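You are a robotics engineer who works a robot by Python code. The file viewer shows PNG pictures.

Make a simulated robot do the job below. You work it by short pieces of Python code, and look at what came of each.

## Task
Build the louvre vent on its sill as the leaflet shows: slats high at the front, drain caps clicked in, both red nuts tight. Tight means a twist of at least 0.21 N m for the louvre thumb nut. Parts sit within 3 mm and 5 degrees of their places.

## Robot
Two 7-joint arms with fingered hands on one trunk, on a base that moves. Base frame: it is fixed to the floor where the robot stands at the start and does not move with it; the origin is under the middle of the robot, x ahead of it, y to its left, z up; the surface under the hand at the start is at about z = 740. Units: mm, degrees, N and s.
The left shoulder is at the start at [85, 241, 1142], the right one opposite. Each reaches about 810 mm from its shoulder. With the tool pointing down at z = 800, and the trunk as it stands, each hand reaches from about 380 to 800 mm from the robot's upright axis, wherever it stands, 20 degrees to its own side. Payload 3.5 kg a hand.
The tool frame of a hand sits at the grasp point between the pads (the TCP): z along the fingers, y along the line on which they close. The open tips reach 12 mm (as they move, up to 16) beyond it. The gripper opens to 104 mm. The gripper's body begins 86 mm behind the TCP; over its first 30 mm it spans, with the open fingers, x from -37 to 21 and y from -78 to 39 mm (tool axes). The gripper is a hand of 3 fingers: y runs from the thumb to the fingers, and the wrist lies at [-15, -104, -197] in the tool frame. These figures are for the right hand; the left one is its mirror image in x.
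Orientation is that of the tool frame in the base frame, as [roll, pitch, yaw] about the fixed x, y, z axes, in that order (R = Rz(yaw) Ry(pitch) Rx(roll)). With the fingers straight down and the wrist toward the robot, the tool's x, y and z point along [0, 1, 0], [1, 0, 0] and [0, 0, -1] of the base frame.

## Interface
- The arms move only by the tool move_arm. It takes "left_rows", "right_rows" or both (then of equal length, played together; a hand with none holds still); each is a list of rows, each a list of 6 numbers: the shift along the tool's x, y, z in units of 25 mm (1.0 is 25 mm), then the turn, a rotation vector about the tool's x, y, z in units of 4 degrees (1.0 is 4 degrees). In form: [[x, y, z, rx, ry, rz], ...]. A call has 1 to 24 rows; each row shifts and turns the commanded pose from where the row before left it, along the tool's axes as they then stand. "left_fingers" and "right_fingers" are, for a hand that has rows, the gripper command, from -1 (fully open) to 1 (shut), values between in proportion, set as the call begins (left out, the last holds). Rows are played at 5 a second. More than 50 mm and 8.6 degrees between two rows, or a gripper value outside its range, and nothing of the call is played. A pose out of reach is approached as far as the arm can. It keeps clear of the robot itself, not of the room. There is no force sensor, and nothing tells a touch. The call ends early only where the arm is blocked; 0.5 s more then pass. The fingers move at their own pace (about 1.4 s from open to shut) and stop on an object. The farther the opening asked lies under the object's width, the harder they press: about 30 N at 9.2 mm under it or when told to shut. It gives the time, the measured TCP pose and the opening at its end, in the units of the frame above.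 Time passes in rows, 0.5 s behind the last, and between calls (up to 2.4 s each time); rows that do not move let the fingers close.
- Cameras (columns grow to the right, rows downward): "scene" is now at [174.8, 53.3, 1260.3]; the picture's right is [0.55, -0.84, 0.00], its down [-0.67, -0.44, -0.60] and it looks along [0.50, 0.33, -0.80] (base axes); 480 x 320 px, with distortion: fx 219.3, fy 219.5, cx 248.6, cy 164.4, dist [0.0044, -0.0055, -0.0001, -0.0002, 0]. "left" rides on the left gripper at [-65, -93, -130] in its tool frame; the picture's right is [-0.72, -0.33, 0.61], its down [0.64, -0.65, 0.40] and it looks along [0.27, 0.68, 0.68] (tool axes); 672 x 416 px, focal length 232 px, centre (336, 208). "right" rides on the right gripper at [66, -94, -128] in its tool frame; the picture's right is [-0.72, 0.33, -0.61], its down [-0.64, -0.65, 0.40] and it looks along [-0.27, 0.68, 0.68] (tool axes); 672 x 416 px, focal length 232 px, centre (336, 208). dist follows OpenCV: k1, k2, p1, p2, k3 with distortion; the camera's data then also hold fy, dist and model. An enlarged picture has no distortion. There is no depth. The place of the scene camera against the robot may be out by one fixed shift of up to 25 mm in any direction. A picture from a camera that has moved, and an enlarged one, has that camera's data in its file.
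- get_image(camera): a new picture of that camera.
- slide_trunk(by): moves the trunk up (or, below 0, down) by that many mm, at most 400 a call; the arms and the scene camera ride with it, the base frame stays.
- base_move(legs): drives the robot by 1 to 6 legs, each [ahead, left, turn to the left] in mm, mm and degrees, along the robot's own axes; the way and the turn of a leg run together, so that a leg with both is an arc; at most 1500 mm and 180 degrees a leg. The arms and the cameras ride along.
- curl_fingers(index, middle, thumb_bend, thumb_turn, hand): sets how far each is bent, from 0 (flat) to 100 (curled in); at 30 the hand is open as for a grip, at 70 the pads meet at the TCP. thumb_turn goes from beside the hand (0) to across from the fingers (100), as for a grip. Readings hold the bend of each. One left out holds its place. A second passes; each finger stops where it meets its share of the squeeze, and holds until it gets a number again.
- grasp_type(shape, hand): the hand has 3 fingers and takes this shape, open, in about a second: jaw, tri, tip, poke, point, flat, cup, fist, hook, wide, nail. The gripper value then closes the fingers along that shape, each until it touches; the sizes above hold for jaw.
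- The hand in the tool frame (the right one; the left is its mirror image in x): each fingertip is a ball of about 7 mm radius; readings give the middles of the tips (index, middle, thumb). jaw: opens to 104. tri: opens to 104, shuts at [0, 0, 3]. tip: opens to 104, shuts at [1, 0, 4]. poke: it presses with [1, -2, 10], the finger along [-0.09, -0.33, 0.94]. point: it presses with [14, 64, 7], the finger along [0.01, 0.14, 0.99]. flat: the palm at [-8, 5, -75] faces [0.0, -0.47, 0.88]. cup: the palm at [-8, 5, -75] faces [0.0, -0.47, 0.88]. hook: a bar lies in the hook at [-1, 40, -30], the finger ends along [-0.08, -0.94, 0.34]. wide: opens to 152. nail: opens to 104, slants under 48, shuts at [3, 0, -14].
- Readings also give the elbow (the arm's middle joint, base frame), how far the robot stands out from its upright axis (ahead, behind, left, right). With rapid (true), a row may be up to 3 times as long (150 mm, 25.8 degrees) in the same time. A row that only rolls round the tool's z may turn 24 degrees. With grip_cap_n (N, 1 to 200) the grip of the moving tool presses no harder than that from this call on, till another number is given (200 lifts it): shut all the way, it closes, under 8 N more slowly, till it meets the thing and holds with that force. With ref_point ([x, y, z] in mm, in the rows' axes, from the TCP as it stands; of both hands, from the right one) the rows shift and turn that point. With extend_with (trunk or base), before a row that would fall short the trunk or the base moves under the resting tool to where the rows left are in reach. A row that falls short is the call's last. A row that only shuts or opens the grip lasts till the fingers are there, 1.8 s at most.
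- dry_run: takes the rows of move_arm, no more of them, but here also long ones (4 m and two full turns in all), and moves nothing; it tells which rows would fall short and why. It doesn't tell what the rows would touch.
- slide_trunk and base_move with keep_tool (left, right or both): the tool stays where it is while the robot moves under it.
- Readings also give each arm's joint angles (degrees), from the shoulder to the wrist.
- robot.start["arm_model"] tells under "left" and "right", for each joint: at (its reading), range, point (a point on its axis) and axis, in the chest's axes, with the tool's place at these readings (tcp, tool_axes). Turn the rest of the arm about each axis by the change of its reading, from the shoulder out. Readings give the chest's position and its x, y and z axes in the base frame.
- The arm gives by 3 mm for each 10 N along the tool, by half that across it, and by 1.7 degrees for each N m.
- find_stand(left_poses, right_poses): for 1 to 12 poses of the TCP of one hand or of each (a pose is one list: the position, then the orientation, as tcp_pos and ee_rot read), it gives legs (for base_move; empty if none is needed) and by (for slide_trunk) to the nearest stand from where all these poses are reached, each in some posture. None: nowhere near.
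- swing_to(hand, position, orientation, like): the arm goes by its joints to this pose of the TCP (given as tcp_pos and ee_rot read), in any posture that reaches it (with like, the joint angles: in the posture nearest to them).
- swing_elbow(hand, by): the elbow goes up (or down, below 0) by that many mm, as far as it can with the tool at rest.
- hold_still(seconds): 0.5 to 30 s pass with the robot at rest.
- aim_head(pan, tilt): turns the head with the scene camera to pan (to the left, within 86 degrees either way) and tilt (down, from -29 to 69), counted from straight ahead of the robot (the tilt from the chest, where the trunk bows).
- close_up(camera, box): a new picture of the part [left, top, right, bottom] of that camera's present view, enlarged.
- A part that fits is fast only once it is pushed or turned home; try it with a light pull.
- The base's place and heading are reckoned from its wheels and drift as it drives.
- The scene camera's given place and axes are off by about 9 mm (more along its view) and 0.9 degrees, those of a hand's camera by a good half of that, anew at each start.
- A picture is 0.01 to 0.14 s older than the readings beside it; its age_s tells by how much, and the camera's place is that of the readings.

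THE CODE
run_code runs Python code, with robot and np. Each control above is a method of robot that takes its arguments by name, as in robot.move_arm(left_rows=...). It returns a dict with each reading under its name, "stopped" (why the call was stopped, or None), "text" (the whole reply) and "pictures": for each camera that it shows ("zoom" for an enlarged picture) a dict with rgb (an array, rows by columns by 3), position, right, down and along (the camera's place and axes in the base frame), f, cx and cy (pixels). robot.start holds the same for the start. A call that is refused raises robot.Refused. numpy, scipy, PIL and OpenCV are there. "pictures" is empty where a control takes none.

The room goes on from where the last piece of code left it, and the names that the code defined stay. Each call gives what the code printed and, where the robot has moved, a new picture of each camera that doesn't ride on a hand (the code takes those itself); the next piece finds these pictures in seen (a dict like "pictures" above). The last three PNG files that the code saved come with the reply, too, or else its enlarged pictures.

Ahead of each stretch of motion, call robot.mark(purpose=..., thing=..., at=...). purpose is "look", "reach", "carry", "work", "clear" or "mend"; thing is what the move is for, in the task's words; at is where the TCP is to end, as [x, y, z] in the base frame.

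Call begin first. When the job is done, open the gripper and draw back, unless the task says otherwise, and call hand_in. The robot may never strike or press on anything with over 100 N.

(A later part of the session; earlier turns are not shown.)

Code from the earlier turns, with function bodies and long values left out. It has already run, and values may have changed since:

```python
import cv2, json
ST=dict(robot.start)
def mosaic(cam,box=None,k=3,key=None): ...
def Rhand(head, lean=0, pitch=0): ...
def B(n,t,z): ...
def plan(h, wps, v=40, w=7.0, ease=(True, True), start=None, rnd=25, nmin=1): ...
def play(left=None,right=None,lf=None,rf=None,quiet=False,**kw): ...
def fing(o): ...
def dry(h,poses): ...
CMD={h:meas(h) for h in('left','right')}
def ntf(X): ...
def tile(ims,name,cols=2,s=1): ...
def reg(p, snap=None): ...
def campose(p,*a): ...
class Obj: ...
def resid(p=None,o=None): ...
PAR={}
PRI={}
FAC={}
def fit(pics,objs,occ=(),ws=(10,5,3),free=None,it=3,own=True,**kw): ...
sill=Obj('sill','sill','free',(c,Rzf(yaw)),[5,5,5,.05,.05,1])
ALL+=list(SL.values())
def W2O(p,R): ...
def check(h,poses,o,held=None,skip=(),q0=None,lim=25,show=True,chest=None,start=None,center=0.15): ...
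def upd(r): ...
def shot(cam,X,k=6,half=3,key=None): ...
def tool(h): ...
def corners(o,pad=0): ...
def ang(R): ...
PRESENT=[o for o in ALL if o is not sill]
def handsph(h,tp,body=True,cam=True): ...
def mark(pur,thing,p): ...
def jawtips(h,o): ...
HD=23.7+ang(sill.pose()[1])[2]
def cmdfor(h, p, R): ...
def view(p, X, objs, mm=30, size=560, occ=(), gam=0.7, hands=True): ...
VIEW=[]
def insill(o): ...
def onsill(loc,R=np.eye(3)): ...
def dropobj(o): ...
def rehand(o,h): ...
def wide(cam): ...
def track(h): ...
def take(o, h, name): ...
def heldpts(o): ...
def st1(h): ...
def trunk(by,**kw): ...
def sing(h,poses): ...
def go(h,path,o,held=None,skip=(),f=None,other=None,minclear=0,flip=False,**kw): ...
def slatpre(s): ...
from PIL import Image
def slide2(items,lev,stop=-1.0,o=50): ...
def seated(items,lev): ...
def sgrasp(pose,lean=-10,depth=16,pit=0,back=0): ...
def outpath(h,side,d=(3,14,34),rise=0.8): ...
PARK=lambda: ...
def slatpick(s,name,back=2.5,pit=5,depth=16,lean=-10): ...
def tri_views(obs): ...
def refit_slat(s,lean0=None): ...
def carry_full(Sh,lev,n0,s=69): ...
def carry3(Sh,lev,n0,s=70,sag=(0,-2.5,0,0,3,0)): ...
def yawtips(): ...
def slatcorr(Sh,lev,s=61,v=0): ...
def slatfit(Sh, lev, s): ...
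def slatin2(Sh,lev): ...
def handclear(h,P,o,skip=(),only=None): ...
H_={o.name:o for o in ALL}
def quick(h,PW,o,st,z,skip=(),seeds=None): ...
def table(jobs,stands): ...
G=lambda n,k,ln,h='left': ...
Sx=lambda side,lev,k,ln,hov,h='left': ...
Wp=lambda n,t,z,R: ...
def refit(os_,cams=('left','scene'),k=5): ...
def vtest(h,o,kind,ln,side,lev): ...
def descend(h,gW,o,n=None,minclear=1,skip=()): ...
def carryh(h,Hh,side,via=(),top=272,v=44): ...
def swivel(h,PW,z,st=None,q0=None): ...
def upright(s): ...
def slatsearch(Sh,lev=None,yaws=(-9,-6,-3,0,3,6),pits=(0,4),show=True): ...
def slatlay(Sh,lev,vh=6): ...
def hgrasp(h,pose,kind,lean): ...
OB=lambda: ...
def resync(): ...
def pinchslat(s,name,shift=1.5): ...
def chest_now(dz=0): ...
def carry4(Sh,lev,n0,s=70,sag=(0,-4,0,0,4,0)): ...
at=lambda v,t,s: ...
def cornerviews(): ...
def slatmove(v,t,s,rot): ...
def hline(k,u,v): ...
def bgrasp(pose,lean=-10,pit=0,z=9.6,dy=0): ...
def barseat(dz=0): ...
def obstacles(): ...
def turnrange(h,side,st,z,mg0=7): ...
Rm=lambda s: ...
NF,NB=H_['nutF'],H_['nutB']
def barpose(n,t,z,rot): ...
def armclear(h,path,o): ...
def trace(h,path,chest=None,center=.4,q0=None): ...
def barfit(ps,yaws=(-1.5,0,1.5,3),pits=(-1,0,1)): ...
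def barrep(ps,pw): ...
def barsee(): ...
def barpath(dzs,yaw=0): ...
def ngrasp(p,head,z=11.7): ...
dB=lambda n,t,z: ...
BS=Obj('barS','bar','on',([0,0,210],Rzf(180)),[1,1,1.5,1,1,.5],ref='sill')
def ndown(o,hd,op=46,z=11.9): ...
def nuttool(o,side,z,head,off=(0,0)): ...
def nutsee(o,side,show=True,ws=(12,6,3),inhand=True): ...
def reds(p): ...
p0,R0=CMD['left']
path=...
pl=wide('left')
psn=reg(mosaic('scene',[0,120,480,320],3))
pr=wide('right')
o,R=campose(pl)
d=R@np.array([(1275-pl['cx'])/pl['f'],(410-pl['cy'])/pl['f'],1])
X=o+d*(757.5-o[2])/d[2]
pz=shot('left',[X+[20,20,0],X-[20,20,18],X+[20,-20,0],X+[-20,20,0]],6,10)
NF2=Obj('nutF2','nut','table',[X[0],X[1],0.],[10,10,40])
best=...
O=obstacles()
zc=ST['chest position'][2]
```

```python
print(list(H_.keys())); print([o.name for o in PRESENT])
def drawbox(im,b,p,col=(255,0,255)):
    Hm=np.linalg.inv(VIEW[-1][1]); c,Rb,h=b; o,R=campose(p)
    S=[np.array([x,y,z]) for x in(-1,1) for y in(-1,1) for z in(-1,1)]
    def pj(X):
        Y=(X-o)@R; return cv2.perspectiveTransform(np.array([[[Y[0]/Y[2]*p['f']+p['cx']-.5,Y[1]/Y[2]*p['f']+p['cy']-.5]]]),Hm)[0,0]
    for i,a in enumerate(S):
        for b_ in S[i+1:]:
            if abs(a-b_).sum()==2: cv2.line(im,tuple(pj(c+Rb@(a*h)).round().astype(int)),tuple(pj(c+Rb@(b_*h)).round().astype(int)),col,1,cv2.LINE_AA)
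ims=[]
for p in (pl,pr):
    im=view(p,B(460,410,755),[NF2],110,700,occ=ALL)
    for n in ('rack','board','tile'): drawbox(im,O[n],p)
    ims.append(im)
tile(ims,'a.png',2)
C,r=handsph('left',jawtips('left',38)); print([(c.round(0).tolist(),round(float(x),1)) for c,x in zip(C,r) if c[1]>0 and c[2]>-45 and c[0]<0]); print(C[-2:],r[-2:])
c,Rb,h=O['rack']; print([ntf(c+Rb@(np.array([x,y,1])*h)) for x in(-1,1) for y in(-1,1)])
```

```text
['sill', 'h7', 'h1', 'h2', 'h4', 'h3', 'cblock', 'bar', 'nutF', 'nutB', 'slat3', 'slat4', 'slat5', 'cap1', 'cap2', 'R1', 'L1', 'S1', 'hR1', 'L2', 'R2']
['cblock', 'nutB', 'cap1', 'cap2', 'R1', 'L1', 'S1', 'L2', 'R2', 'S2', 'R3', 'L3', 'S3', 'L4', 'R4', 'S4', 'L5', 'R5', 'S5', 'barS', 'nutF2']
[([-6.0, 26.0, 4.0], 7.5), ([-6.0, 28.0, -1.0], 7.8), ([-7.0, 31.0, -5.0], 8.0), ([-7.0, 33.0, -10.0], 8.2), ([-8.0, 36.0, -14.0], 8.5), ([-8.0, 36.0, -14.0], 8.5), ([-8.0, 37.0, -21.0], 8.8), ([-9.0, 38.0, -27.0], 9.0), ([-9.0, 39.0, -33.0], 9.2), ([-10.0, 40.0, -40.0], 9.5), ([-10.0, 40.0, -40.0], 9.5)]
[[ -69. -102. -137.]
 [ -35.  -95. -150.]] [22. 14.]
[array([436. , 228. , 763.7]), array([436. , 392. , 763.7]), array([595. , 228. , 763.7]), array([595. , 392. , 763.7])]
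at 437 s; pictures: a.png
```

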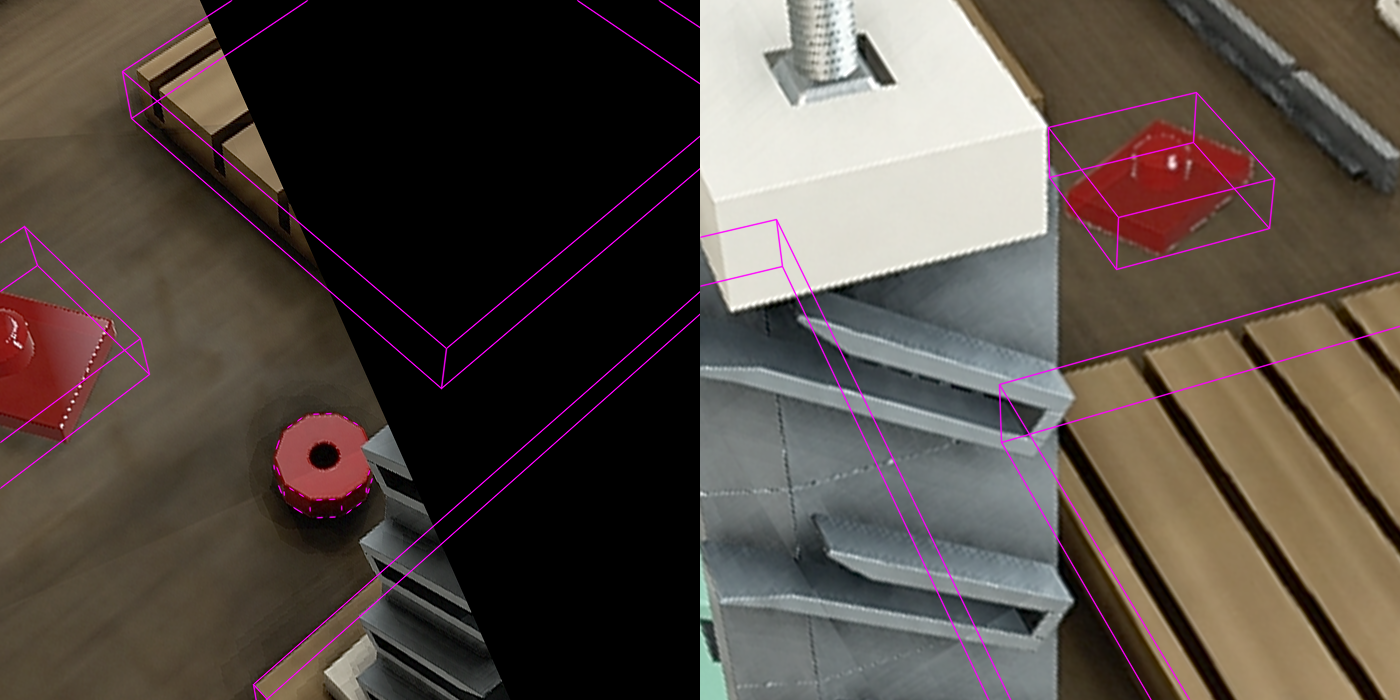

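```python
Xc=B(592,388,758)
pa=shot('left',[Xc+[40,40,0],Xc-[60,60,20],Xc+[40,-60,0],Xc+[-60,40,0]],4,5); pb=shot('right',[Xc+[30,30,0],Xc-[30,30,20],Xc+[30,-30,0],Xc+[-30,30,0]],6,5); pc=shot('scene',[Xc+[30,30,0],Xc-[30,30,20],Xc+[30,-30,0],Xc+[-30,30,0]],6,5)
tile([view(p,Xc,[],35,480) for p in (pa,pb,pc)],'a.png',3)
```

```text
at 437 s; pictures: a.png
```

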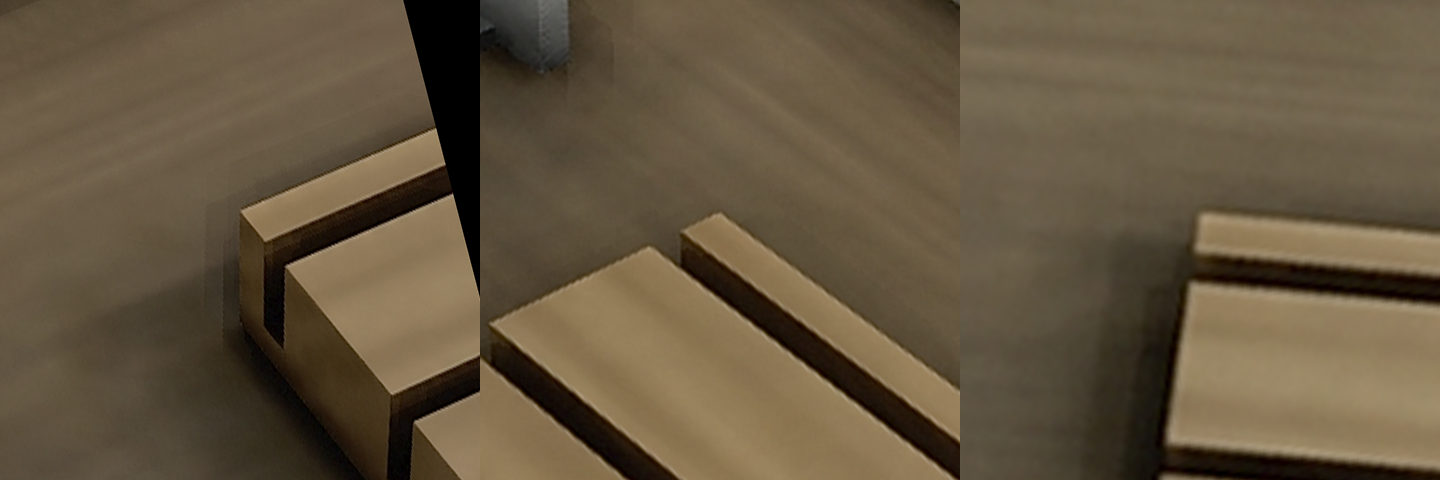

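```python
for obs in ([(-3,240,210),(-2,241,212),(-1,239,212)],[(-3,392,395),(-2,10,324),(-1,207,444)]):
    r=tri_views(obs); X=r[0] if isinstance(r,tuple) else r; print(ntf(X),r)
Xn=B(440,226,758)
pb=shot('right',[Xn+[30,30,0],Xn-[30,30,20],Xn+[30,-30,0],Xn+[-30,30,0]],6,5); tile([view(pb,Xn,[],35,480)],'a.png',1)
```

```text
[592.4 387.9 763.6] (array([386.51, 593.32, 763.57]), [0.25, 0.53, 0.49])
[551.1 388.3 763.5] (array([348.52, 577.02, 763.48]), [0.21, 0.62, 0.43])
at 437 s; pictures: a.png
```

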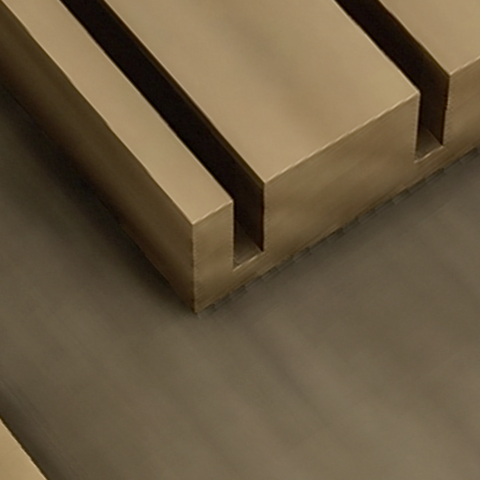

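```python
p0,R0=CMD['left']; hd=-93
gN=ngrasp(NF2.pose()[0],hd,9.8); g=cmdfor('left',*gN); print(ntf(g[0]))
def sim(h,path,q,ch,c,o=40,held=None,lim=45,start=None):
    q2,b=check(h,path,o,held,q0=q,chest=ch,center=c,lim=lim,start=start); return q2
for dz in (-150,-180):
  for c in (.1,.35):
    top=(g[0]+[0,0,60-dz],g[1])
    pathA=plan('left',[(Wp(425,600,1000,None)[0],Rhand(HD-25,0)),(top[0]+dB(8,50,0),Rhand(HD-85,0)),top],v=42,w=7.5,rnd=35)
    print('---',dz,c,len(pathA)); q=sim('left',pathA,None,None,c)
    for k in (1,2,3):
        ch=chest_now(dz*k/3); P=(top[0]+[0,0,dz*k/3],top[1]); q=sim('left',[P],q,ch,c,start=P)
    pathB=plan('left',[g],start=P,v=20); q=sim('left',pathB,q,ch,c,start=P)
    for side in (1,-1):
        P2=W2O(*ngrasp(onsill([0,128*side,253])[0],10))
        pathC=plan('left',[(g[0]+[0,0,290],g[1]),P2],start=g,v=40,w=7,rnd=20); q2=sim('left',pathC,q,ch,c,start=g)
        turn=[W2O(*ngrasp(onsill([0,128*side,228])[0],a)) for a in range(10,-145,-10)]; q2=sim('left',turn,q2,ch,c,start=P2,lim=3); q2=sim('left',turn[::-1],q2,ch,c,start=turn[-1],lim=3)
```

```text
1, 1214]; nutF2 3(thumb,0), rack 8(finger,0), table 10(finger,0), postR 20(thumb,22), board 22(finger,0), barS 32(finger,23), L5_rib 32(forearm,0), sill 33(finger,0), L5 37(body,3), L4 37(body,2), L4_rib 37(body,1), L3 37(body,1), L3_rib 37(body,0), L2 38(body,0), S4 39(finger,2), S5 39(finger,3), S3 40(finger,1), L2_rib 40(body,0), S2 41(finger,0)
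left 16 rows; ikerr 0.0; margin 12 (j6 row 0); q [92, -2, -71, 60, 111, -95, -75] elb [275, 495, 1155]; 
left 16 rows; ikerr 0.0; margin 10 (j6 row 15); q [102, -2, -87, 99, 58, -105, 106] elb [275, 491, 1197]; 
--- -150 0.35 18
left 18 rows; ikerr 0.0; margin 29 (j4 row 0); q [60, 22, -52, 51, 88, -79, -77] elb [191, 624, 1188]; wall 20(forearm,0), barS 44(finger,17)
left 1 rows; ikerr 0.0; margin 37 (j6 row 0); q [59, 24, -52, 57, 87, -78, -75] elb [194, 635, 1131]; barS 40(finger,0), S5 44(finger,0)
left 1 rows; ikerr 0.0; margin 37 (j6 row 0); q [60, 26, -52, 63, 87, -78, -72] elb [198, 647, 1075]; barS 35(cam,0), L5_rib 37(body,0), L5 37(body,0), S5 39(finger,0), S4 43(finger,0), L4 43(body,0)
left 1 rows; ikerr 0.0; margin 38 (j6 row 0); q [60, 29, -52, 68, 87, -77, -69] elb [202, 660, 1020]; barS 36(forearm,0), L4_rib 37(body,0), L4 37(body,0), L5_rib 37(cam,0), L5 38(body,0), L3 40(body,0), S4 41(finger,0), rack 42(finger,0), S3 42(finger,0), L3_rib 43(body,0), nutF2 44(finger,0)
left 5 rows; ikerr 0.0; margin 39 (j6 row 0); q [57, 25, -53, 58, 86, -73, -78] elb [199, 639, 1002]; table 0(finger,4), nutF2 3(thumb,3), rack 4(finger,4), board 21(finger,4), L5_rib 31(forearm,4), sill 32(finger,4), barS 33(forearm,2), L4_rib 35(forearm,4), L4 37(body,0), L3 37(body,1), L3_rib 37(body,2), L2 37(body,4), L5 38(forearm,4), L2_rib 38(body,4), S3 39(finger,2), S2 40(finger,4), S4 42(finger,0)
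left 24 rows; ikerr 0.0; margin 11 (j4 row 23); q [102, 49, -81, 133, 63, -98, 90] elb [196, 742, 1197]; nutF2 3(thumb,0), rack 8(finger,0), table 10(finger,0), postL 15(thumb,19), board 22(finger,0), barS 31(finger,23), L5_rib 32(forearm,0), sill 33(finger,0), L5 37(body,3), L4 37(body,2), L4_rib 37(body,1), L3 37(body,1), L3_rib 37(body,0), L2 38(body,0), S4 39(finger,2), S5 39(finger,3), S3 40(finger,1), L2_rib 40(body,0), S2 41(finger,0)
left 16 rows; ikerr 0.0; margin 9 (j4 row 1); q [88, 38, -68, 85, 119, -106, -86] elb [228, 699, 1143]; 
left 16 rows; ikerr 0.0; margin 9 (j4 row 14); q [94, 49, -77, 134, 57, -100, 89] elb [197, 741, 1166]; 
left 24 rows; ikerr 0.0; margin 17 (j6 row 23); q [113, -2, -92, 99, 69, -98, 109] elb [266, 492, 1253]; nutF2 3(thumb,0), rack 8(finger,0), table 10(finger,0), postR 20(thumb,22), board 22(finger,0), L5_rib 32(forearm,0), barS 32(finger,23), sill 33(finger,0), L5 37(body,3), L4 37(body,2), L4_rib 37(body,1), L3 37(body,1), L3_rib 37(body,0), L2 38(body,0), S4 39(finger,2), S5 39(finger,3), S3 40(finger,1), L2_rib 40(body,0), S2 41(finger,0)
left 16 rows; ikerr 0.0; margin 19 (j6 row 15); q [91, -2, -69, 60, 109, -96, -75] elb [274, 494, 1150]; 
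left 16 rows; ikerr 0.0; margin 15 (j6 row 15); q [107, -2, -92, 99, 64, -100, 109] elb [272, 491, 1223]; 
--- -180 0.1 18
left 18 rows; ikerr 0.0; margin 29 (j4 row 0); q [63, 25, -56, 56, 91, -79, -73] elb [194, 637, 1203]; wall 20(forearm,0)
left 1 rows; ikerr 0.0; margin 37 (j6 row 0); q [63, 27, -55, 62, 91, -78, -70] elb [198, 650, 1136]; barS 41(finger,0)
left 1 rows; ikerr 0.0; margin 37 (j6 row 0); q [63, 30, -55, 69, 91, -78, -67] elb [204, 663, 1069]; barS 36(cam,0), L5 37(body,0), L5_rib 37(body,0), S5 40(finger,0), S4 44(finger,0)
left 1 rows; ikerr 0.0; margin 38 (j6 row 0); q [64, 33, -54, 76, 90, -77, -63] elb [210, 677, 1002]; L4_rib 37(body,0), L4 37(body,0), L5_rib 37(cam,0), barS 38(forearm,0), L5 38(body,0), L3 40(body,0), S4 41(finger,0), rack 42(finger,0), S3 42(finger,0), L3_rib 43(body,0), nutF2 44(finger,0)
left 5 rows; ikerr 0.0; margin 38 (j6 row 0); q [60, 30, -55, 68, 89, -73, -71] elb [205, 662, 982]; table 0(finger,4), nutF2 3(thumb,3), rack 4(finger,4), board 21(finger,4), sill 32(finger,4), L5_rib 34(forearm,4), barS 37(forearm,2), L4_rib 37(body,0), L4 37(body,0), L3 37(body,1), L3_rib 37(body,2), L2 37(body,4), L2_rib 38(body,4), L5 39(body,0), S3 39(finger,2), S2 40(finger,4), S4 42(finger,0)
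left 24 rows; ikerr 0.0; margin 11 (j4 row 23); q [104, 48, -73, 133, 67, -104, 88] elb [209, 739, 1169]; nutF2 3(thumb,0), rack 8(finger,0), table 10(finger,0), postL 15(thumb,19), board 22(finger,0), barS 31(finger,23), sill 33(finger,0), L5_rib 35(forearm,0), L5 37(body,3), L4 37(body,2), L4_rib 37(body,1), L3 37(body,1), L3_rib 37(body,0), L2 38(body,0), S4 39(finger,2), S5 39(finger,3), S3 40(finger,1), L2_rib 40(body,0), S2 41(finger,0)
left 16 rows; ikerr 0.0; margin 8 (j6 row 15); q [92, 39, -66, 87, 122, -107, -82] elb [237, 702, 1124]; 
left 16 rows; ikerr 0.0; margin 8 (j6 row 0); q [100, 49, -75, 135, 63, -103, 89] elb [208, 741, 1154]; 
left 24 rows; ikerr 0.0; margin 11 (j6 row 23); q [114, -2, -86, 99, 69, -104, 107] elb [276, 491, 1220]; nutF2 3(thumb,0), rack 8(finger,0), table 10(finger,0), postR 20(thumb,22), board 22(finger,0), barS 32(finger,23), sill 33(finger,0), L5_rib 35(forearm,0), L5 37(body,3), L4 37(body,2), L4_rib 37(body,1), L3 37(body,1), L3_rib 37(body,0), L2 38(body,0), S4 39(finger,2), S5 39(finger,3), S3 40(finger,1), L2_rib 40(body,0), S2 41(finger,0)
left 16 rows; ikerr 0.0; margin 13 (j6 row 0); q [96, -1, -69, 62, 113, -97, -71] elb [286, 498, 1138]; 
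left 16 rows; ikerr 0.0; margin 11 (j6 row 15); q [111, -2, -87, 100, 66, -104, 108] elb [279, 490, 1203]; 
--- -180 0.35 18
left 18 rows; ikerr 0.0; margin 29 (j4 row 0); q [62, 24, -53, 56, 89, -80, -73] elb [193, 635, 1199]; wall 20(forearm,0)
left 1 rows; ikerr 0.0; margin 35 (j6 row 0); q [62, 27, -53, 62, 89, -80, -70] elb [197, 647, 1132]; barS 41(finger,0)
left 1 rows; ikerr 0.0; margin 36 (j6 row 0); q [62, 29, -53, 69, 89, -79, -67] elb [203, 661, 1066]; barS 36(cam,0), L5 37(body,0), L5_rib 37(body,0), S5 40(finger,0), S4 44(finger,0)
left 1 rows; ikerr 0.0; margin 37 (j6 row 0); q [63, 33, -53, 76, 90, -78, -63] elb [210, 676, 1001]; L4_rib 37(body,0), L4 37(body,0), L5_rib 37(cam,0), barS 38(forearm,0), L5 38(body,0), L3 40(body,0), S4 41(finger,0), rack 42(finger,0), S3 42(finger,0), L3_rib 43(body,0), nutF2 44(finger,0)
left 5 rows; ikerr 0.0; margin 38 (j6 row 0); q [59, 30, -55, 68, 88, -73, -71] elb [205, 661, 981]; table 0(finger,4), nutF2 3(thumb,3), rack 4(finger,4), board 21(finger,4), sill 32(finger,4), L5_rib 34(forearm,4), barS 37(forearm,2), L4_rib 37(body,0), L4 37(body,0), L3 37(body,1), L3_rib 37(body,2), L2 37(body,4), L2_rib 38(body,4), L5 39(body,0), S3 39(finger,2), S2 40(finger,4), S4 42(finger,0)
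left 24 rows; ikerr 0.0; margin 11 (j4 row 23); q [111, 49, -81, 133, 69, -99, 90] elb [202, 742, 1192]; nutF2 3(thumb,0), rack 8(finger,0), table 10(finger,0), postL 15(thumb,19), board 22(finger,0), barS 31(finger,23), sill 33(finger,0), L5_rib 35(forearm,0), L5 37(body,3), L4 37(body,2), L4_rib 37(body,1), L3 37(body,1), L3_rib 37(body,0), L2 38(body,0), S4 39(finger,2), S5 39(finger,3), S3 40(finger,1), L2_rib 40(body,0), S2 41(finger,0)
left 16 rows; ikerr 0.0; margin 8 (j6 row 15); q [93, 39, -66, 87, 122, -107, -82] elb [237, 703, 1126]; 
left 16 rows; ikerr 0.0; margin 8 (j4 row 14); q [103, 49, -78, 135, 64, -101, 90] elb [206, 742, 1164]; 
left 24 rows; ikerr 0.0; margin 18 (j6 row 23); q [121, -2, -92, 99, 75, -97, 109] elb [266, 492, 1251]; nutF2 3(thumb,0), rack 8(finger,0), table 10(finger,0), postR 20(thumb,22), board 22(finger,0), barS 32(finger,23), sill 33(finger,0), L5_rib 35(forearm,0), L5 37(body,3), L4 37(body,2), L4_rib 37(body,1), L3 37(body,1), L3_rib 37(body,0), L2 38(body,0), S4 39(finger,2), S5 39(finger,3), S3 40(finger,1), L2_rib 40(body,0), S2 41(finger,0)
left 16 rows; ikerr 0.0; margin 18 (j6 row 15); q [96, -2, -68, 62, 112, -97, -71] elb [285, 497, 1134]; 
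left 16 rows; ikerr 0.0; margin 16 (j6 row 15); q [115, -2, -91, 100, 70, -99, 110] elb [274, 491, 1226];
at 437 s; pictures: none, as the robot has not moved
```

```python
dz=-180; top=(g[0]+[0,0,60-dz],g[1])
pathA=plan('left',[(Wp(425,600,1000,None)[0],Rhand(HD-25,0)),(top[0]+dB(8,50,0),Rhand(HD-85,0)),top],v=42,w=7.5,rnd=35)
mark('mend','red thumb nut',g[0])
r=go('left',pathA,39,f=fing(39),minclear=10)
pw=wide('left'); psn=reg(mosaic('scene',[170,170,370,310],4)); fit([pw,psn],OB()+[NF2],ALL,ws=(8,4,3),free=[pw['d'],psn['d']],seg=30); track('left')
print(ntf(tool('left')[0]),resid(p=pw,o='nutF2'))
q=None
for k in (1,2,3):
    ch=chest_now(dz*k/3); P=(CMD['left'][0]+[0,0,dz*k/3],CMD['left'][1]); q=sim('left',[P],q,ch,.2,start=P)
Image.fromarray(pw['rgb']).save('a.png')
```

```text
left 18 rows; ikerr 0.0; margin 29 (j4 row 0); q [62, 24, -53, 56, 89, -80, -73] elb [193, 635, 1199]; wall 20(forearm,0)
left read-cmd [ 0.9 -0.5  4.2] [ 0.59 -0.29 -0.3 ] open 36.9 elb [ 195.  639. 1212.] q [64, 26, -59, 57, 93, -78, -73]
true-cmd [ 0.54  0.71  2.2   0.59 -0.22 -0.15]
[436.8 441.9 993.7] ['left_199/nutF2 n14 med0.44 in86%']
left 1 rows; ikerr 0.0; margin 38 (j6 row 0); q [64, 28, -58, 62, 93, -77, -70] elb [199, 653, 1139]; barS 41(finger,0)
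left 1 rows; ikerr 0.0; margin 38 (j6 row 0); q [64, 31, -57, 69, 92, -77, -67] elb [205, 666, 1072]; barS 36(cam,0), L5 37(body,0), L5_rib 37(body,0), S5 40(finger,0), S4 44(finger,0)
left 1 rows; ikerr 0.0; margin 39 (j6 row 0); q [65, 34, -56, 76, 91, -76, -63] elb [212, 680, 1006]; L4_rib 37(body,0), L4 37(body,0), L5_rib 37(cam,0), L5 38(body,0), barS 39(forearm,0), L3 40(body,0), S4 41(finger,0), rack 42(finger,0), S3 42(finger,0), L3_rib 43(body,0), nutF2 44(finger,0)
at 441 s; pictures: scene, a.png
```

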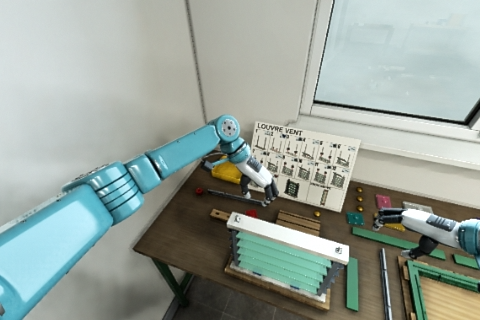

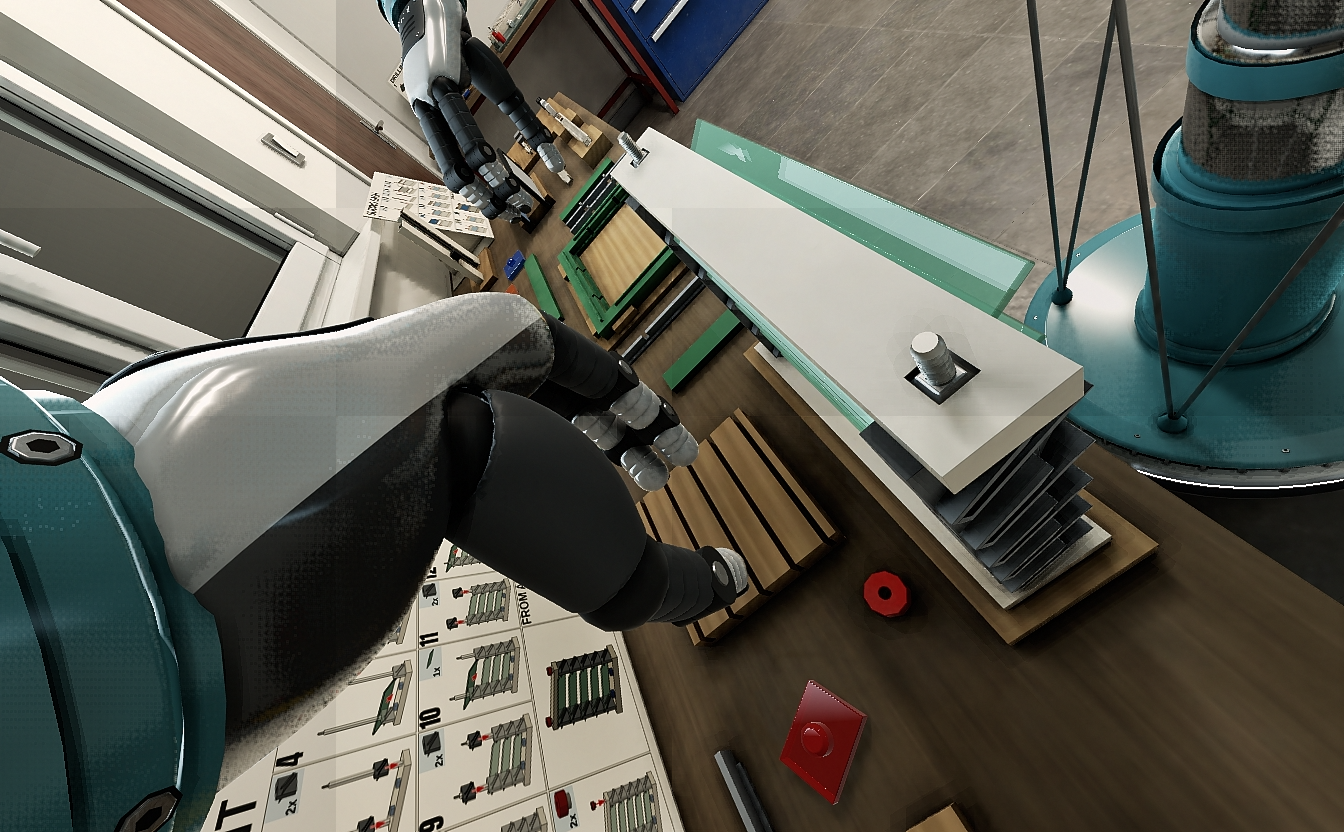

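```python
trunk(-180,keep_tool='right')
pw=wide('left'); pz=shot('left',corners(NF2),5,14); fit([pw,pz],OB()+[NF2],ALL,ws=(8,4,3),free=[pw['d']],seg=30); track('left')
print(ntf(tool('left')[0]),resid(p=pz,o='nutF2'),ntf(NF2.pose()[0]),ST['left_fingertips'])
Image.fromarray(pw['rgb']).save('a.png'); tile([view(pz,NF2.pose()[0]+[0,0,12],[NF2],35,500)],'b.png',1)
```

```text
left read-cmd [0.4 1.3 2.8] [ 0.05  0.04 -0.  ] open 36.9 elb [200. 648. 969.] q [56, 26, -37, 76, 78, -88, -64]
right read-cmd [-0.9 -0.9 -1. ] [-0.17  0.23 -0.21] open 62.9 elb [ 140. -171. 1029.] q [57, 50, -28, 112, 86, -72, -14]
chest [-154.7, 255.7, 1148.7] 10.2 [-245.0, 509.0]
true-cmd [-0.08  1.54  2.34  0.02  0.1  -0.09]
[436.5 442.9 813.8] ['left_200/nutF2 n22 med0.18 in95%'] [437.3 442.4 739.7] [[-6.1, 26.3, 4.2], [11.6, 26.0, 4.2], [0.0, -27.2, 2.4]]
at 444 s; pictures: scene, a.png, b.png
```

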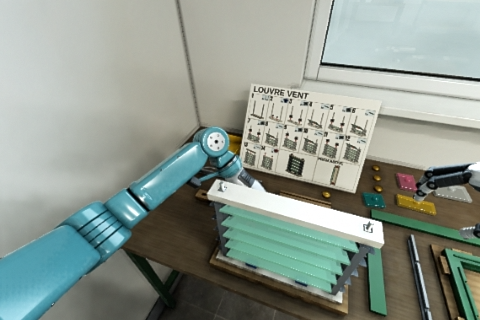

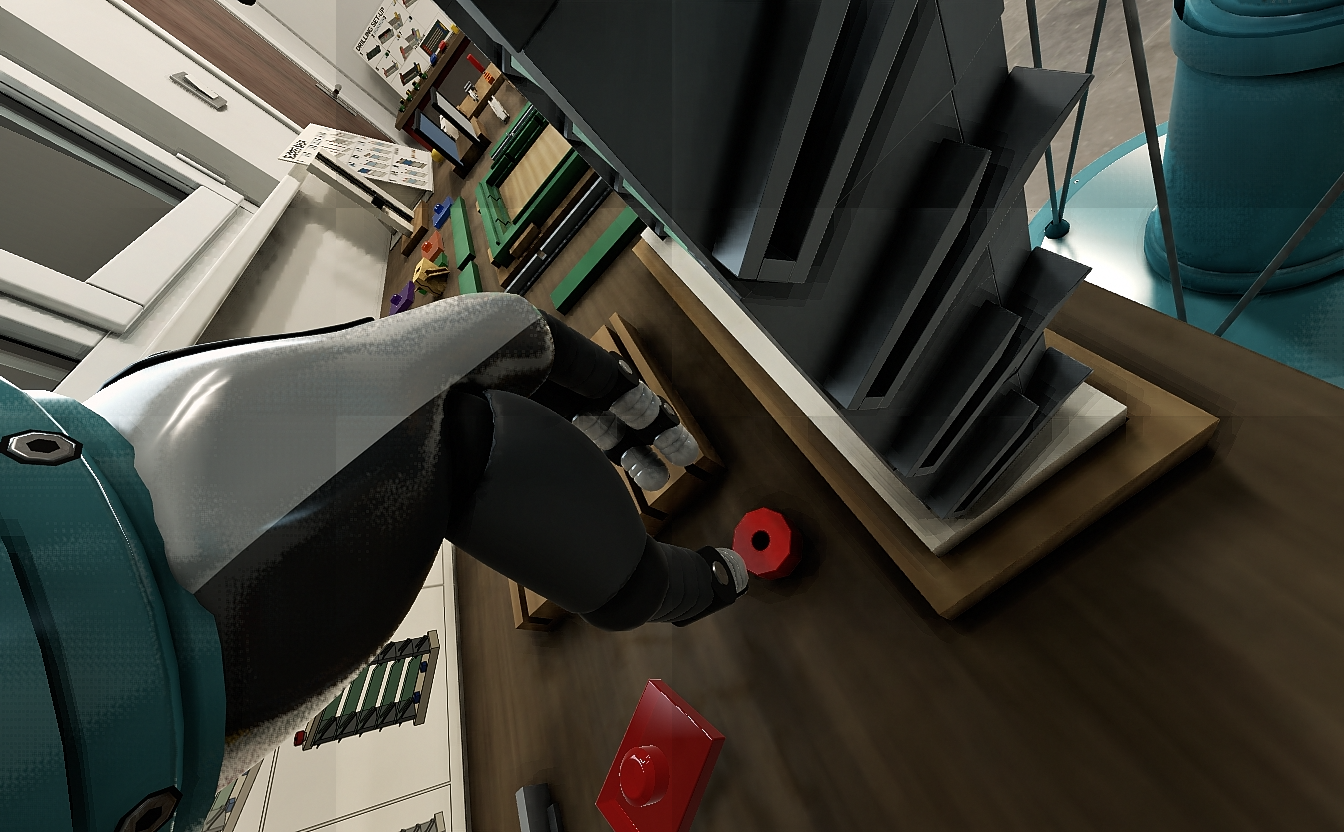

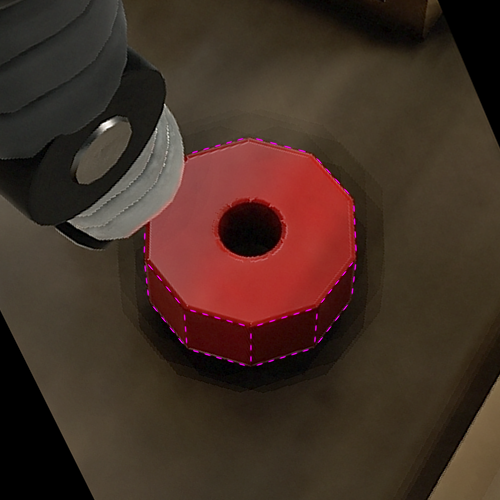

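```python
def ngrasp(p,head,z=10.0,c=(2.2,1.6)):
    R=Rhand(HD+head,0); return np.array(p)+[0,0,z]-R@np.array([c[0],c[1],3.7]),R
def ndown(o,hd,op=39,z=10.0,objs=(),ss=((.88,.5),(.66,.1),(.42,0),(.22,0),(.09,0),(.02,0),(0,0))):
    gN=ngrasp(o.pose()[0],hd,z); g=cmdfor('left',*gN); p=CMD['left'][0]; print((g[0]-p).round(2))
    path=[(np.r_[g[0][:2]+(p-g[0])[:2]*s2,g[0][2]+(p-g[0])[2]*s],g[1]) for s,s2 in ss]
    r=go('left',path,op,minclear=.5,skip=('table',))
    pl=shot('left',corners(o),5,14); pw=wide('left'); fit([pl,pw],[o]+list(objs),ALL,ws=(8,4,3),free=[pl['d']],seg=20); track('left')
    tp,tR=tool('left'); T=np.array(ST['left_fingertips'])@tR.T+tp; print(((T-o.pose()[0])@(tR@np.diag([1,1,-1]))).round(1),resid(p=pl,o=o.name)); tile([view(pl,o.pose()[0]+[0,0,12],[o],45,600)],'a.png',1)
ndown(NF2,-93,objs=[sill])
```

```text
[ -1.73   0.61 -60.49]
left 7 rows; ikerr 0.0; margin 32 (j6 row 0); q [58, 29, -52, 68, 87, -74, -71] elb [201, 662, 975]; nutF2 1(finger,4), rack 5(finger,6), board 19(finger,6)
left read-cmd [-0.8  1.8  2.1] [ 0.34 -0.2  -0.09] open 36.9 elb [192. 638. 953.] q [52, 24, -38, 69, 76, -82, -72]
true-cmd [-0.38  1.87  1.32  0.3  -0.36 -0.09]
[[ -8.4  24.3   8.5]
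 [  9.3  24.    8.5]
 [ -2.3 -29.2  10.3]] ['left_201/nutF2 n39 med0.38 in92%']
at 446 s; pictures: scene, a.png
```

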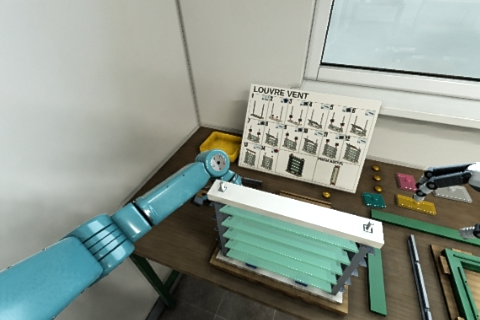

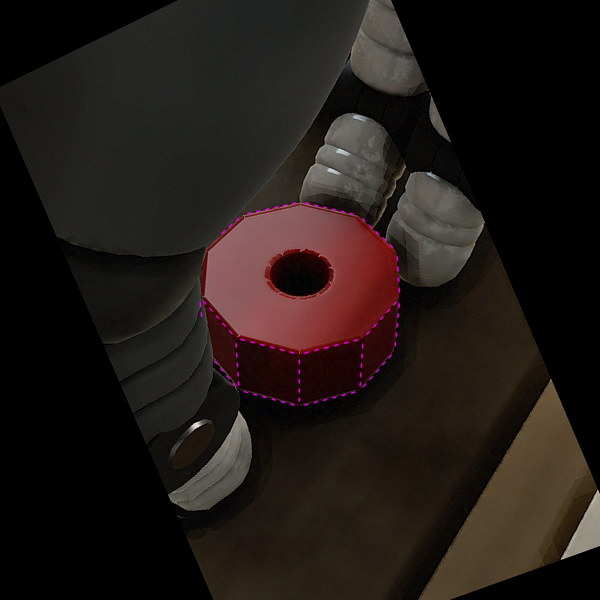

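```python
pp=(CMD['left'][0]+[0,0,1.0],CMD['left'][1])
play(left=[pp]*3,lf=fing(21.5),grip_cap_n=200,quiet=True); st1('left'); print(ST['left_fingertips'])
pw=wide('left'); fit([pw],[sill],[NF2]+ALL,ws=(6,3),free=[pw['d']],seg=30); track('left')
N1=take(NF2,'left','nut1b'); IMS=[]
def inh(o,ws=(16,8,4,3),yaws=(-12,0,12)):
    rehand(o,'left'); pl=shot('left',corners(o),6,12); v0=PAR[o.pn].copy(); res=[]
    for y in yaws:
        v=v0.copy(); v[5]+=y; dropobj(o); PAR[o.pn]=v; PRI[o.pn]=(v.copy(),np.array([2,2,2,4,4,10.])); fit([pl],[o],ALL,ws=ws,seg=14)
        res.append((sum((abs(f['f']())<1).sum() for k,f in FAC.items() if k[0]=='e' and f['o']==o.name),PAR[o.pn].copy()))
    res.sort(key=lambda r:-r[0]); dropobj(o); PAR[o.pn]=res[0][1]; PRI[o.pn]=(PAR[o.pn].copy(),np.array([2,2,2,4,4,10.])); fit([pl],[o],ALL,ws=(4,3),seg=14)
    print('in hand',PAR[o.pn].round(2),ntf(o.pose()[0]),ang(o.pose()[1]),resid(o=o.name),ST['left_opening'],ST['left_fingertips'])
    IMS.append(view(pl,tool('left')[0]+[0,0,-4],[o],32,480)); return pl
inh(N1); tile(IMS,'a.png',3)
```

```text
left read-cmd [-1.1  1.3  2.2] [ 0.34 -0.2   0.01] open 24.0 elb [188. 641. 952.] q [52, 24, -38, 69, 76, -82, -72]
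[[-5.8, 17.4, 3.8], [11.5, 18.1, 4.1], [-0.4, -20.6, 2.4]]
true-cmd [-0.39  2.02  1.41  0.37 -0.29 -0.06]
in hand [ 2.76 -0.24 12.74  0.96  1.76 -2.89] [438.  444.8 740.7] [  0.92   1.78 -26.01] ['left_202/nut1b n44 med0.55 in82%'] 24.0 [[-5.8, 17.4, 3.8], [11.5, 18.1, 4.1], [-0.4, -20.6, 2.4]]
at 447 s; pictures: scene, a.png
```

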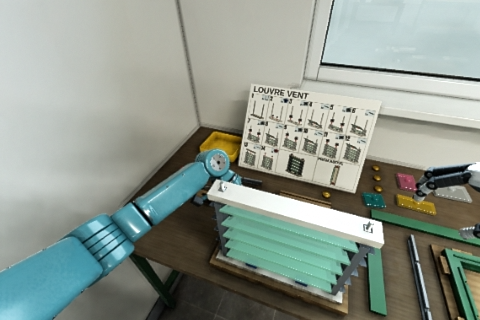

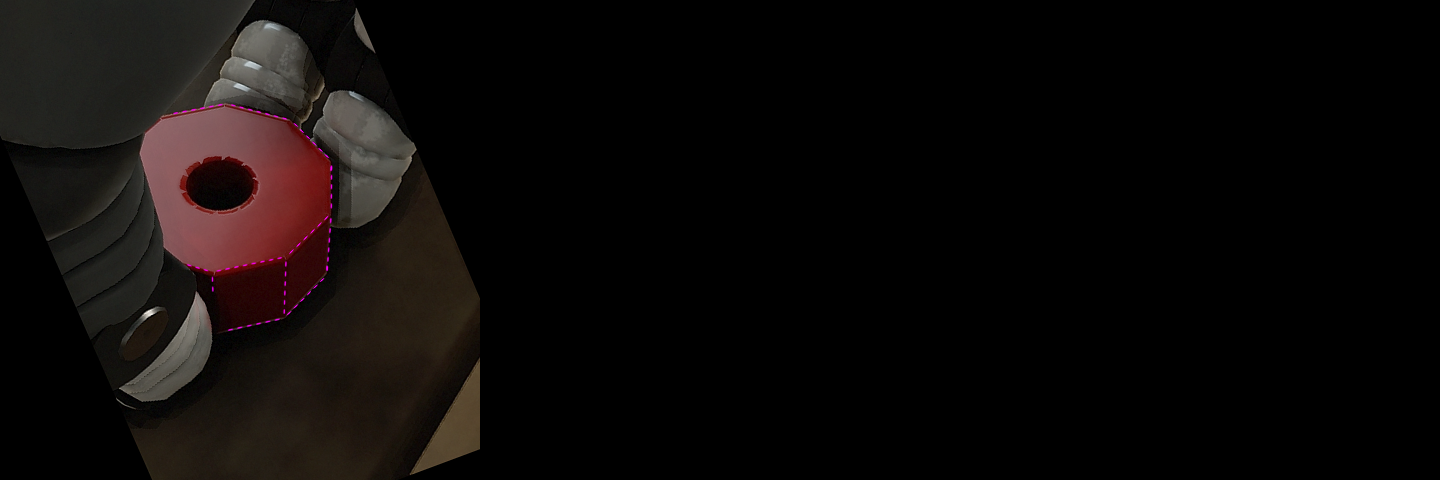

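```python
p0,R0=CMD['left']
play(left=[(p0+[0,0,z],R0) for z in (4,10,12)],quiet=True); inh(N1)
upd(robot.hold_still(seconds=2.5)); inh(N1); tile(IMS,'a.png',3)
```

```text
in hand [ 2.11 -1.67 12.21  2.16  2.9  -0.94] [437.5 445.2 754.8] [  2.12   2.99 -23.96] ['left_203/nut1b n54 med0.29 in74%'] 22.9 [[-5.8, 17.4, 3.8], [11.5, 18.1, 4.1], [0.6, -21.0, 2.9]]
in hand [ 2.65 -1.43 11.97  1.68  1.33 -1.77] [438.1 444.6 755. ] [  1.63   1.44 -24.83] ['left_204/nut1b n48 med0.35 in81%'] 22.5 [[-5.9, 16.3, 4.4], [11.5, 18.1, 4.1], [-0.1, -20.0, 1.7]]
at 451 s; pictures: scene, a.png
```

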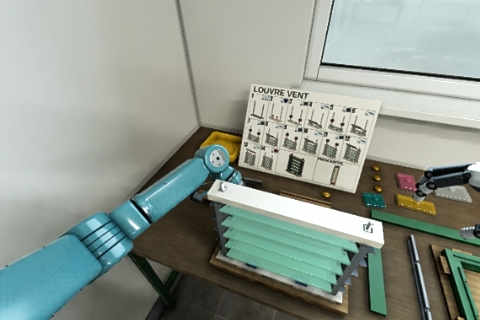

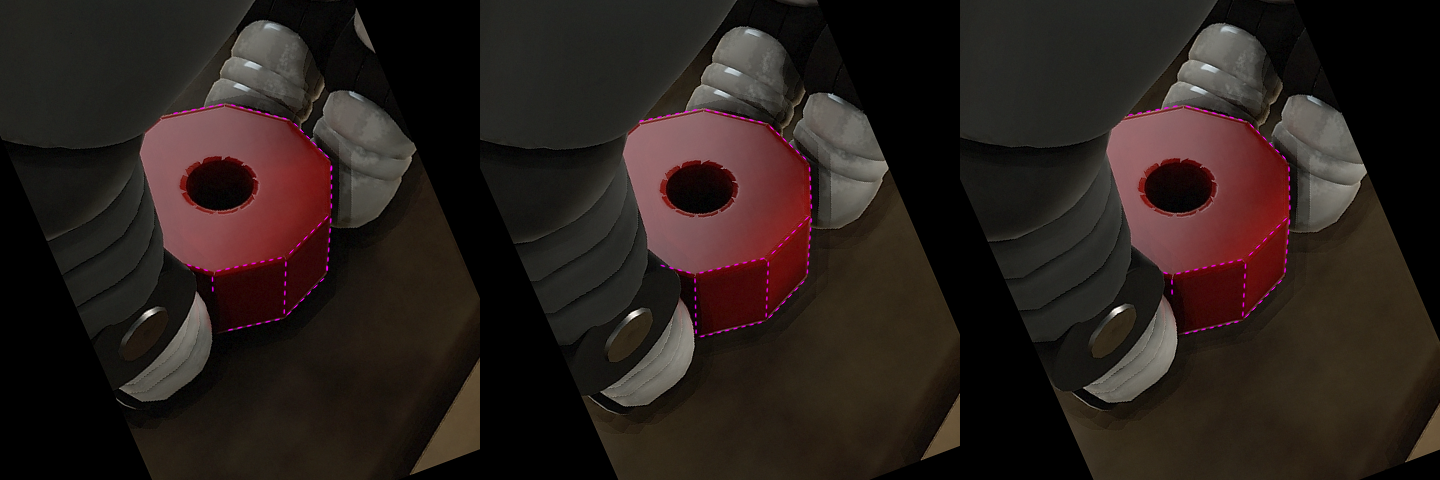

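```python
p0,R0=CMD['left']; g=cmdfor('left',*nuttool(N1,1,255,12)); print(ntf(g[0]))
path=plan('left',[(p0+dB(3,8,150),R0),(p0+dB(3,22,255),Rhand(HD-55,0)),(g[0]+dB(35,0,14),Rhand(HD-5,0)),g],v=32,w=7,rnd=25)
for c in (0.05,.2): q,b=check('left',path,23,held=heldpts(N1),lim=30,center=c)
print(len(path),dry('left',path)[:30],min(sing('left',path)))
q=trace('left',path[::3]+path[-1:],center=.15)
```

```text
[ 352.   470.2 1033.5]
left 22 rows; ikerr 0.0; margin 3 (j6 row 21); q [96, 44, -66, 134, 61, -112, 88] elb [220, 725, 1138]; postL 8(held,21), table 20(held,0), rack 21(finger,0), board 23(finger,0), barS 26(held,21)
left 22 rows; ikerr 0.0; margin 10 (j4 row 21); q [108, 47, -79, 134, 66, -104, 93] elb [210, 735, 1181]; postL 8(held,21), table 20(held,0), rack 21(finger,0), board 23(finger,0), barS 26(held,21)
22 every row is in reach
left fin 462
[435. 448. 779.] 0.0 [55, 26, -40, 72, 78, -83, -69] elb [196. 651. 962.] wr [457. 551. 977.] sh [ -17.  537. 1145.]
[437. 453. 867.] 0.0 [62, 30, -40, 80, 84, -89, -59] elb [211. 670. 997.] wr [ 458.  556. 1064.] sh [ -17.  537. 1145.]
[438. 459. 941.] 0.0 [69, 35, -40, 87, 87, -90, -43] elb [ 217.  690. 1029.] wr [ 442.  564. 1138.] sh [ -17.  537. 1145.]
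[438. 466. 997.] 0.0 [73, 40, -41, 98, 83, -86, -17] elb [ 212.  714. 1056.] wr [ 405.  567. 1194.] sh [ -17.  537. 1145.]
[ 426.  469. 1026.] 0.0 [78, 45, -44, 109, 75, -86, 10] elb [ 204.  733. 1077.] wr [ 360.  552. 1223.] sh [ -17.  537. 1145.]
[ 405.  470. 1037.] 0.0 [83, 47, -50, 119, 67, -92, 38] elb [ 202.  741. 1096.] wr [ 315.  525. 1235.] sh [ -17.  537. 1145.]
[ 382.  470. 1045.] 0.0 [90, 46, -57, 127, 62, -103, 65] elb [ 212.  734. 1120.] wr [ 277.  491. 1242.] sh [ -17.  537. 1145.]
[ 352.  470. 1034.] 0.0 [99, 45, -69, 134, 62, -110, 89] elb [ 218.  728. 1149.] wr [ 240.  460. 1227.] sh [ -17.  537. 1145.]
[ 352.  470. 1034.] 0.0 [102, 46, -73, 134, 64, -108, 91] elb [ 215.  731. 1161.] wr [ 240.  460. 1227.] sh [ -17.  537. 1145.]
at 451 s; pictures: scene
```

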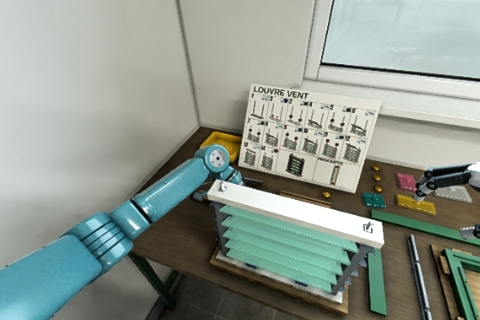

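```python
g=cmdfor('left',*nuttool(N1,1,255,-5))
path=plan('left',[(p0+dB(3,8,150),R0),(p0+dB(3,22,255),Rhand(HD-58,0)),(g[0]+dB(35,0,14),Rhand(HD-18,0)),g],v=32,w=7,rnd=25)
for c in (0,.2): q,b=check('left',path,23,held=heldpts(N1),lim=30,center=c)
mark('carry','red thumb nut',cmdfor('left',*nuttool(N1,1,228,-5))[0])
r=go('left',path,23,held=heldpts(N1),minclear=5); print(ST['left_fingertips'])
def nutsee(o,side,show=True,ws=(12,6,3),inhand=True,scene=False):
    if inhand: rehand(o,'left')
    c=onsill([0,128*side,240])[0]; X=np.vstack([corners(o),c+[0,0,-20]])
    ps=[shot('left',X,5,14),shot('right',X,6,12),shot('scene',X,6,8)]; pw=[wide('left'),reg(mosaic('scene',[190,170,400,310],3)),wide('right')]
    fit(ps+pw,[sill,BS]+[x for x in ALL if x.geo in('holder',)],ALL+[o],ws=(8,4,3),free=[p['d'] for p in ps],seg=30); track('left')
    fit(ps,[o],ALL,ws=ws,seg=14); p,a=insill(o); print('in hand',PAR[o.pn].round(2),'at stud',(p-[0,128*side,0]).round(2),a,resid(o=o.name))
    if show: tile([view(p_,c+[0,0,max(0,p[2]-240)+5],[o,BS],32,480) for p_ in ps],'b.png',3)
    return ps
ps=nutsee(N1,1)
```

```text
left 19 rows; ikerr 0.2; margin 2 (j6 row 16); q [76, 42, -42, 135, 56, -113, 62] elb [211, 720, 1066]; postL 8(held,18), table 20(held,0), rack 21(finger,0), board 23(finger,0), barS 26(held,18)
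left 19 rows; ikerr 0.0; margin 9 (j4 row 18); q [100, 53, -70, 135, 66, -94, 73] elb [189, 759, 1155]; postL 8(held,18), table 20(held,0), rack 21(finger,0), board 23(finger,0), barS 26(held,18)
left 19 rows; ikerr 0.0; margin 9 (j4 row 18); q [104, 54, -75, 135, 66, -92, 74] elb [186, 761, 1166]; postL 8(held,18), table 20(held,0), rack 21(finger,0), board 23(finger,0)
left read-cmd [ 0.2 -1.3  1.4] [ 0.63 -0.11  0.18] open 21.5 elb [ 205.  735. 1100.] q [83, 46, -51, 136, 59, -107, 67]
[[-5.9, 16.3, 4.4], [11.5, 18.1, 4.1], [-0.1, -20.0, 1.7]]
true-cmd [-0.61 -0.18  1.89  0.69 -0.26  0.22]
in hand [ 4.63  0.95 14.72  1.54 -1.32 -1.33] at stud [  1.56   1.31 251.36] [-0.69 -3.2  64.47] ['left_205/nut1b n26 med0.21 in96%']
at 455 s; pictures: scene, b.png
```

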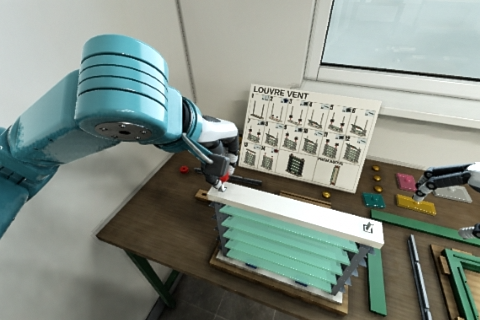

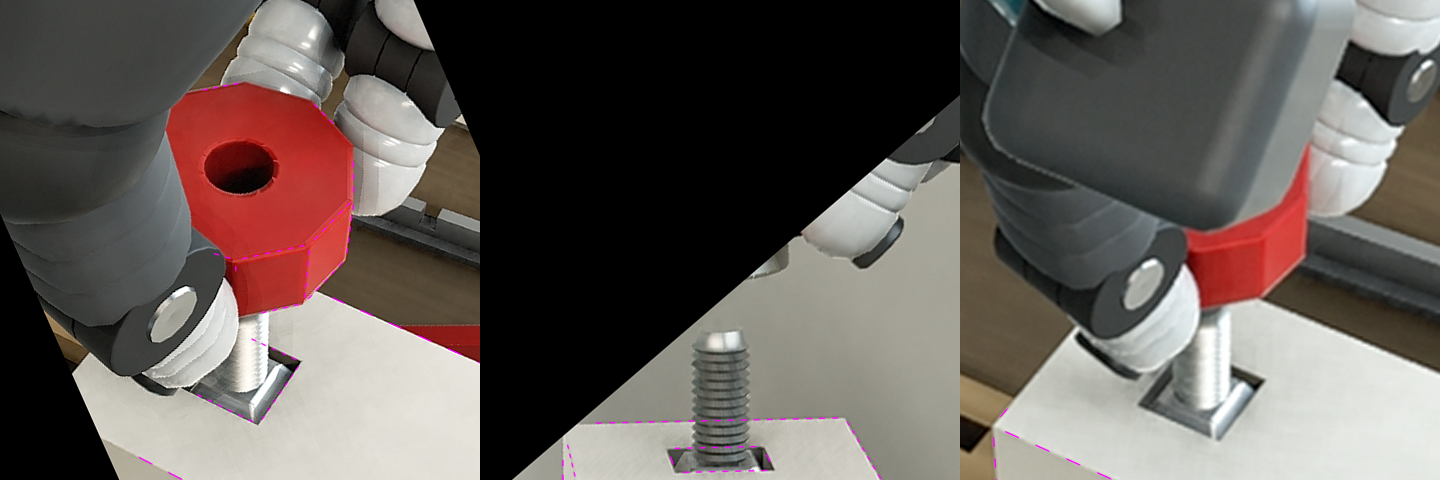

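```python
def circ(im,p,cen,R_,rr,z,col=(255,0,255),n=36):
    Hm=np.linalg.inv(VIEW[-1][1]); X=np.array([cen+R_@[rr*np.cos(a),rr*np.sin(a),z] for a in np.linspace(0,2*np.pi,n,endpoint=False)]); o,R=campose(p); Y=(X-o)@R; U=np.c_[Y[:,0]/Y[:,2]*p['f']+p['cx']-.5,Y[:,1]/Y[:,2]*p['f']+p['cy']-.5]
    for u in cv2.perspectiveTransform(U.reshape(-1,1,2),Hm).reshape(-1,2): cv2.circle(im,tuple(u.round().astype(int)),1,col,-1)
def nutviews(o,side,ps,mm=20,size=480,rh=8.0,name='b.png'):
    ims=[]; c,Rn=o.pose(); cs,Rs=onsill([0,128*side,0])
    for k,p_ in enumerate(ps):
        im=view(p_,c+[0,0,(9,2,8)[k]],[o] if k!=1 else [],mm*(1.15 if k!=1 else 1),size)
        if k==1: circ(im,p_,c,Rn,rh,0); circ(im,p_,c,Rn,15.1,5.7,(0,255,255))
        else: circ(im,p_,c,Rn,4.3,17.8)
        circ(im,p_,cs,Rs,2.7,244,(0,255,0),16); circ(im,p_,cs,Rs,3.9,226,(0,255,0),16); ims.append(im)
    tile(ims,name,3)
def depthfit(o,ps,z):
    v=PAR[o.pn].copy(); cam=np.array([-65,-93,-130.]); v[:3]=cam+(v[:3]-cam)*(z+130)/(v[2]+130); dropobj(o); PAR[o.pn]=v; PRI[o.pn]=(v.copy(),np.array([1.5,1.5,.03,2,2,10.])); fit(ps[:1],[o],ALL,ws=(6,3),seg=14); PRI[o.pn]=(PAR[o.pn].copy(),np.array([1.5,1.5,.7,2,2,6.]))
depthfit(N1,ps,13.3); p,a=insill(N1); print(PAR[N1.pn],p-[0,128,0],a,resid(o=N1.name)); nutviews(N1,1,ps)
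```

```text
[ 4.07 -0.28 13.3   2.11 -1.15 -0.99] [  0.23   0.83 252.7 ] [-0.14 -3.02 64.8 ] ['left_205/nut1b n36 med0.24 in83%']
at 455 s; pictures: b.png
```

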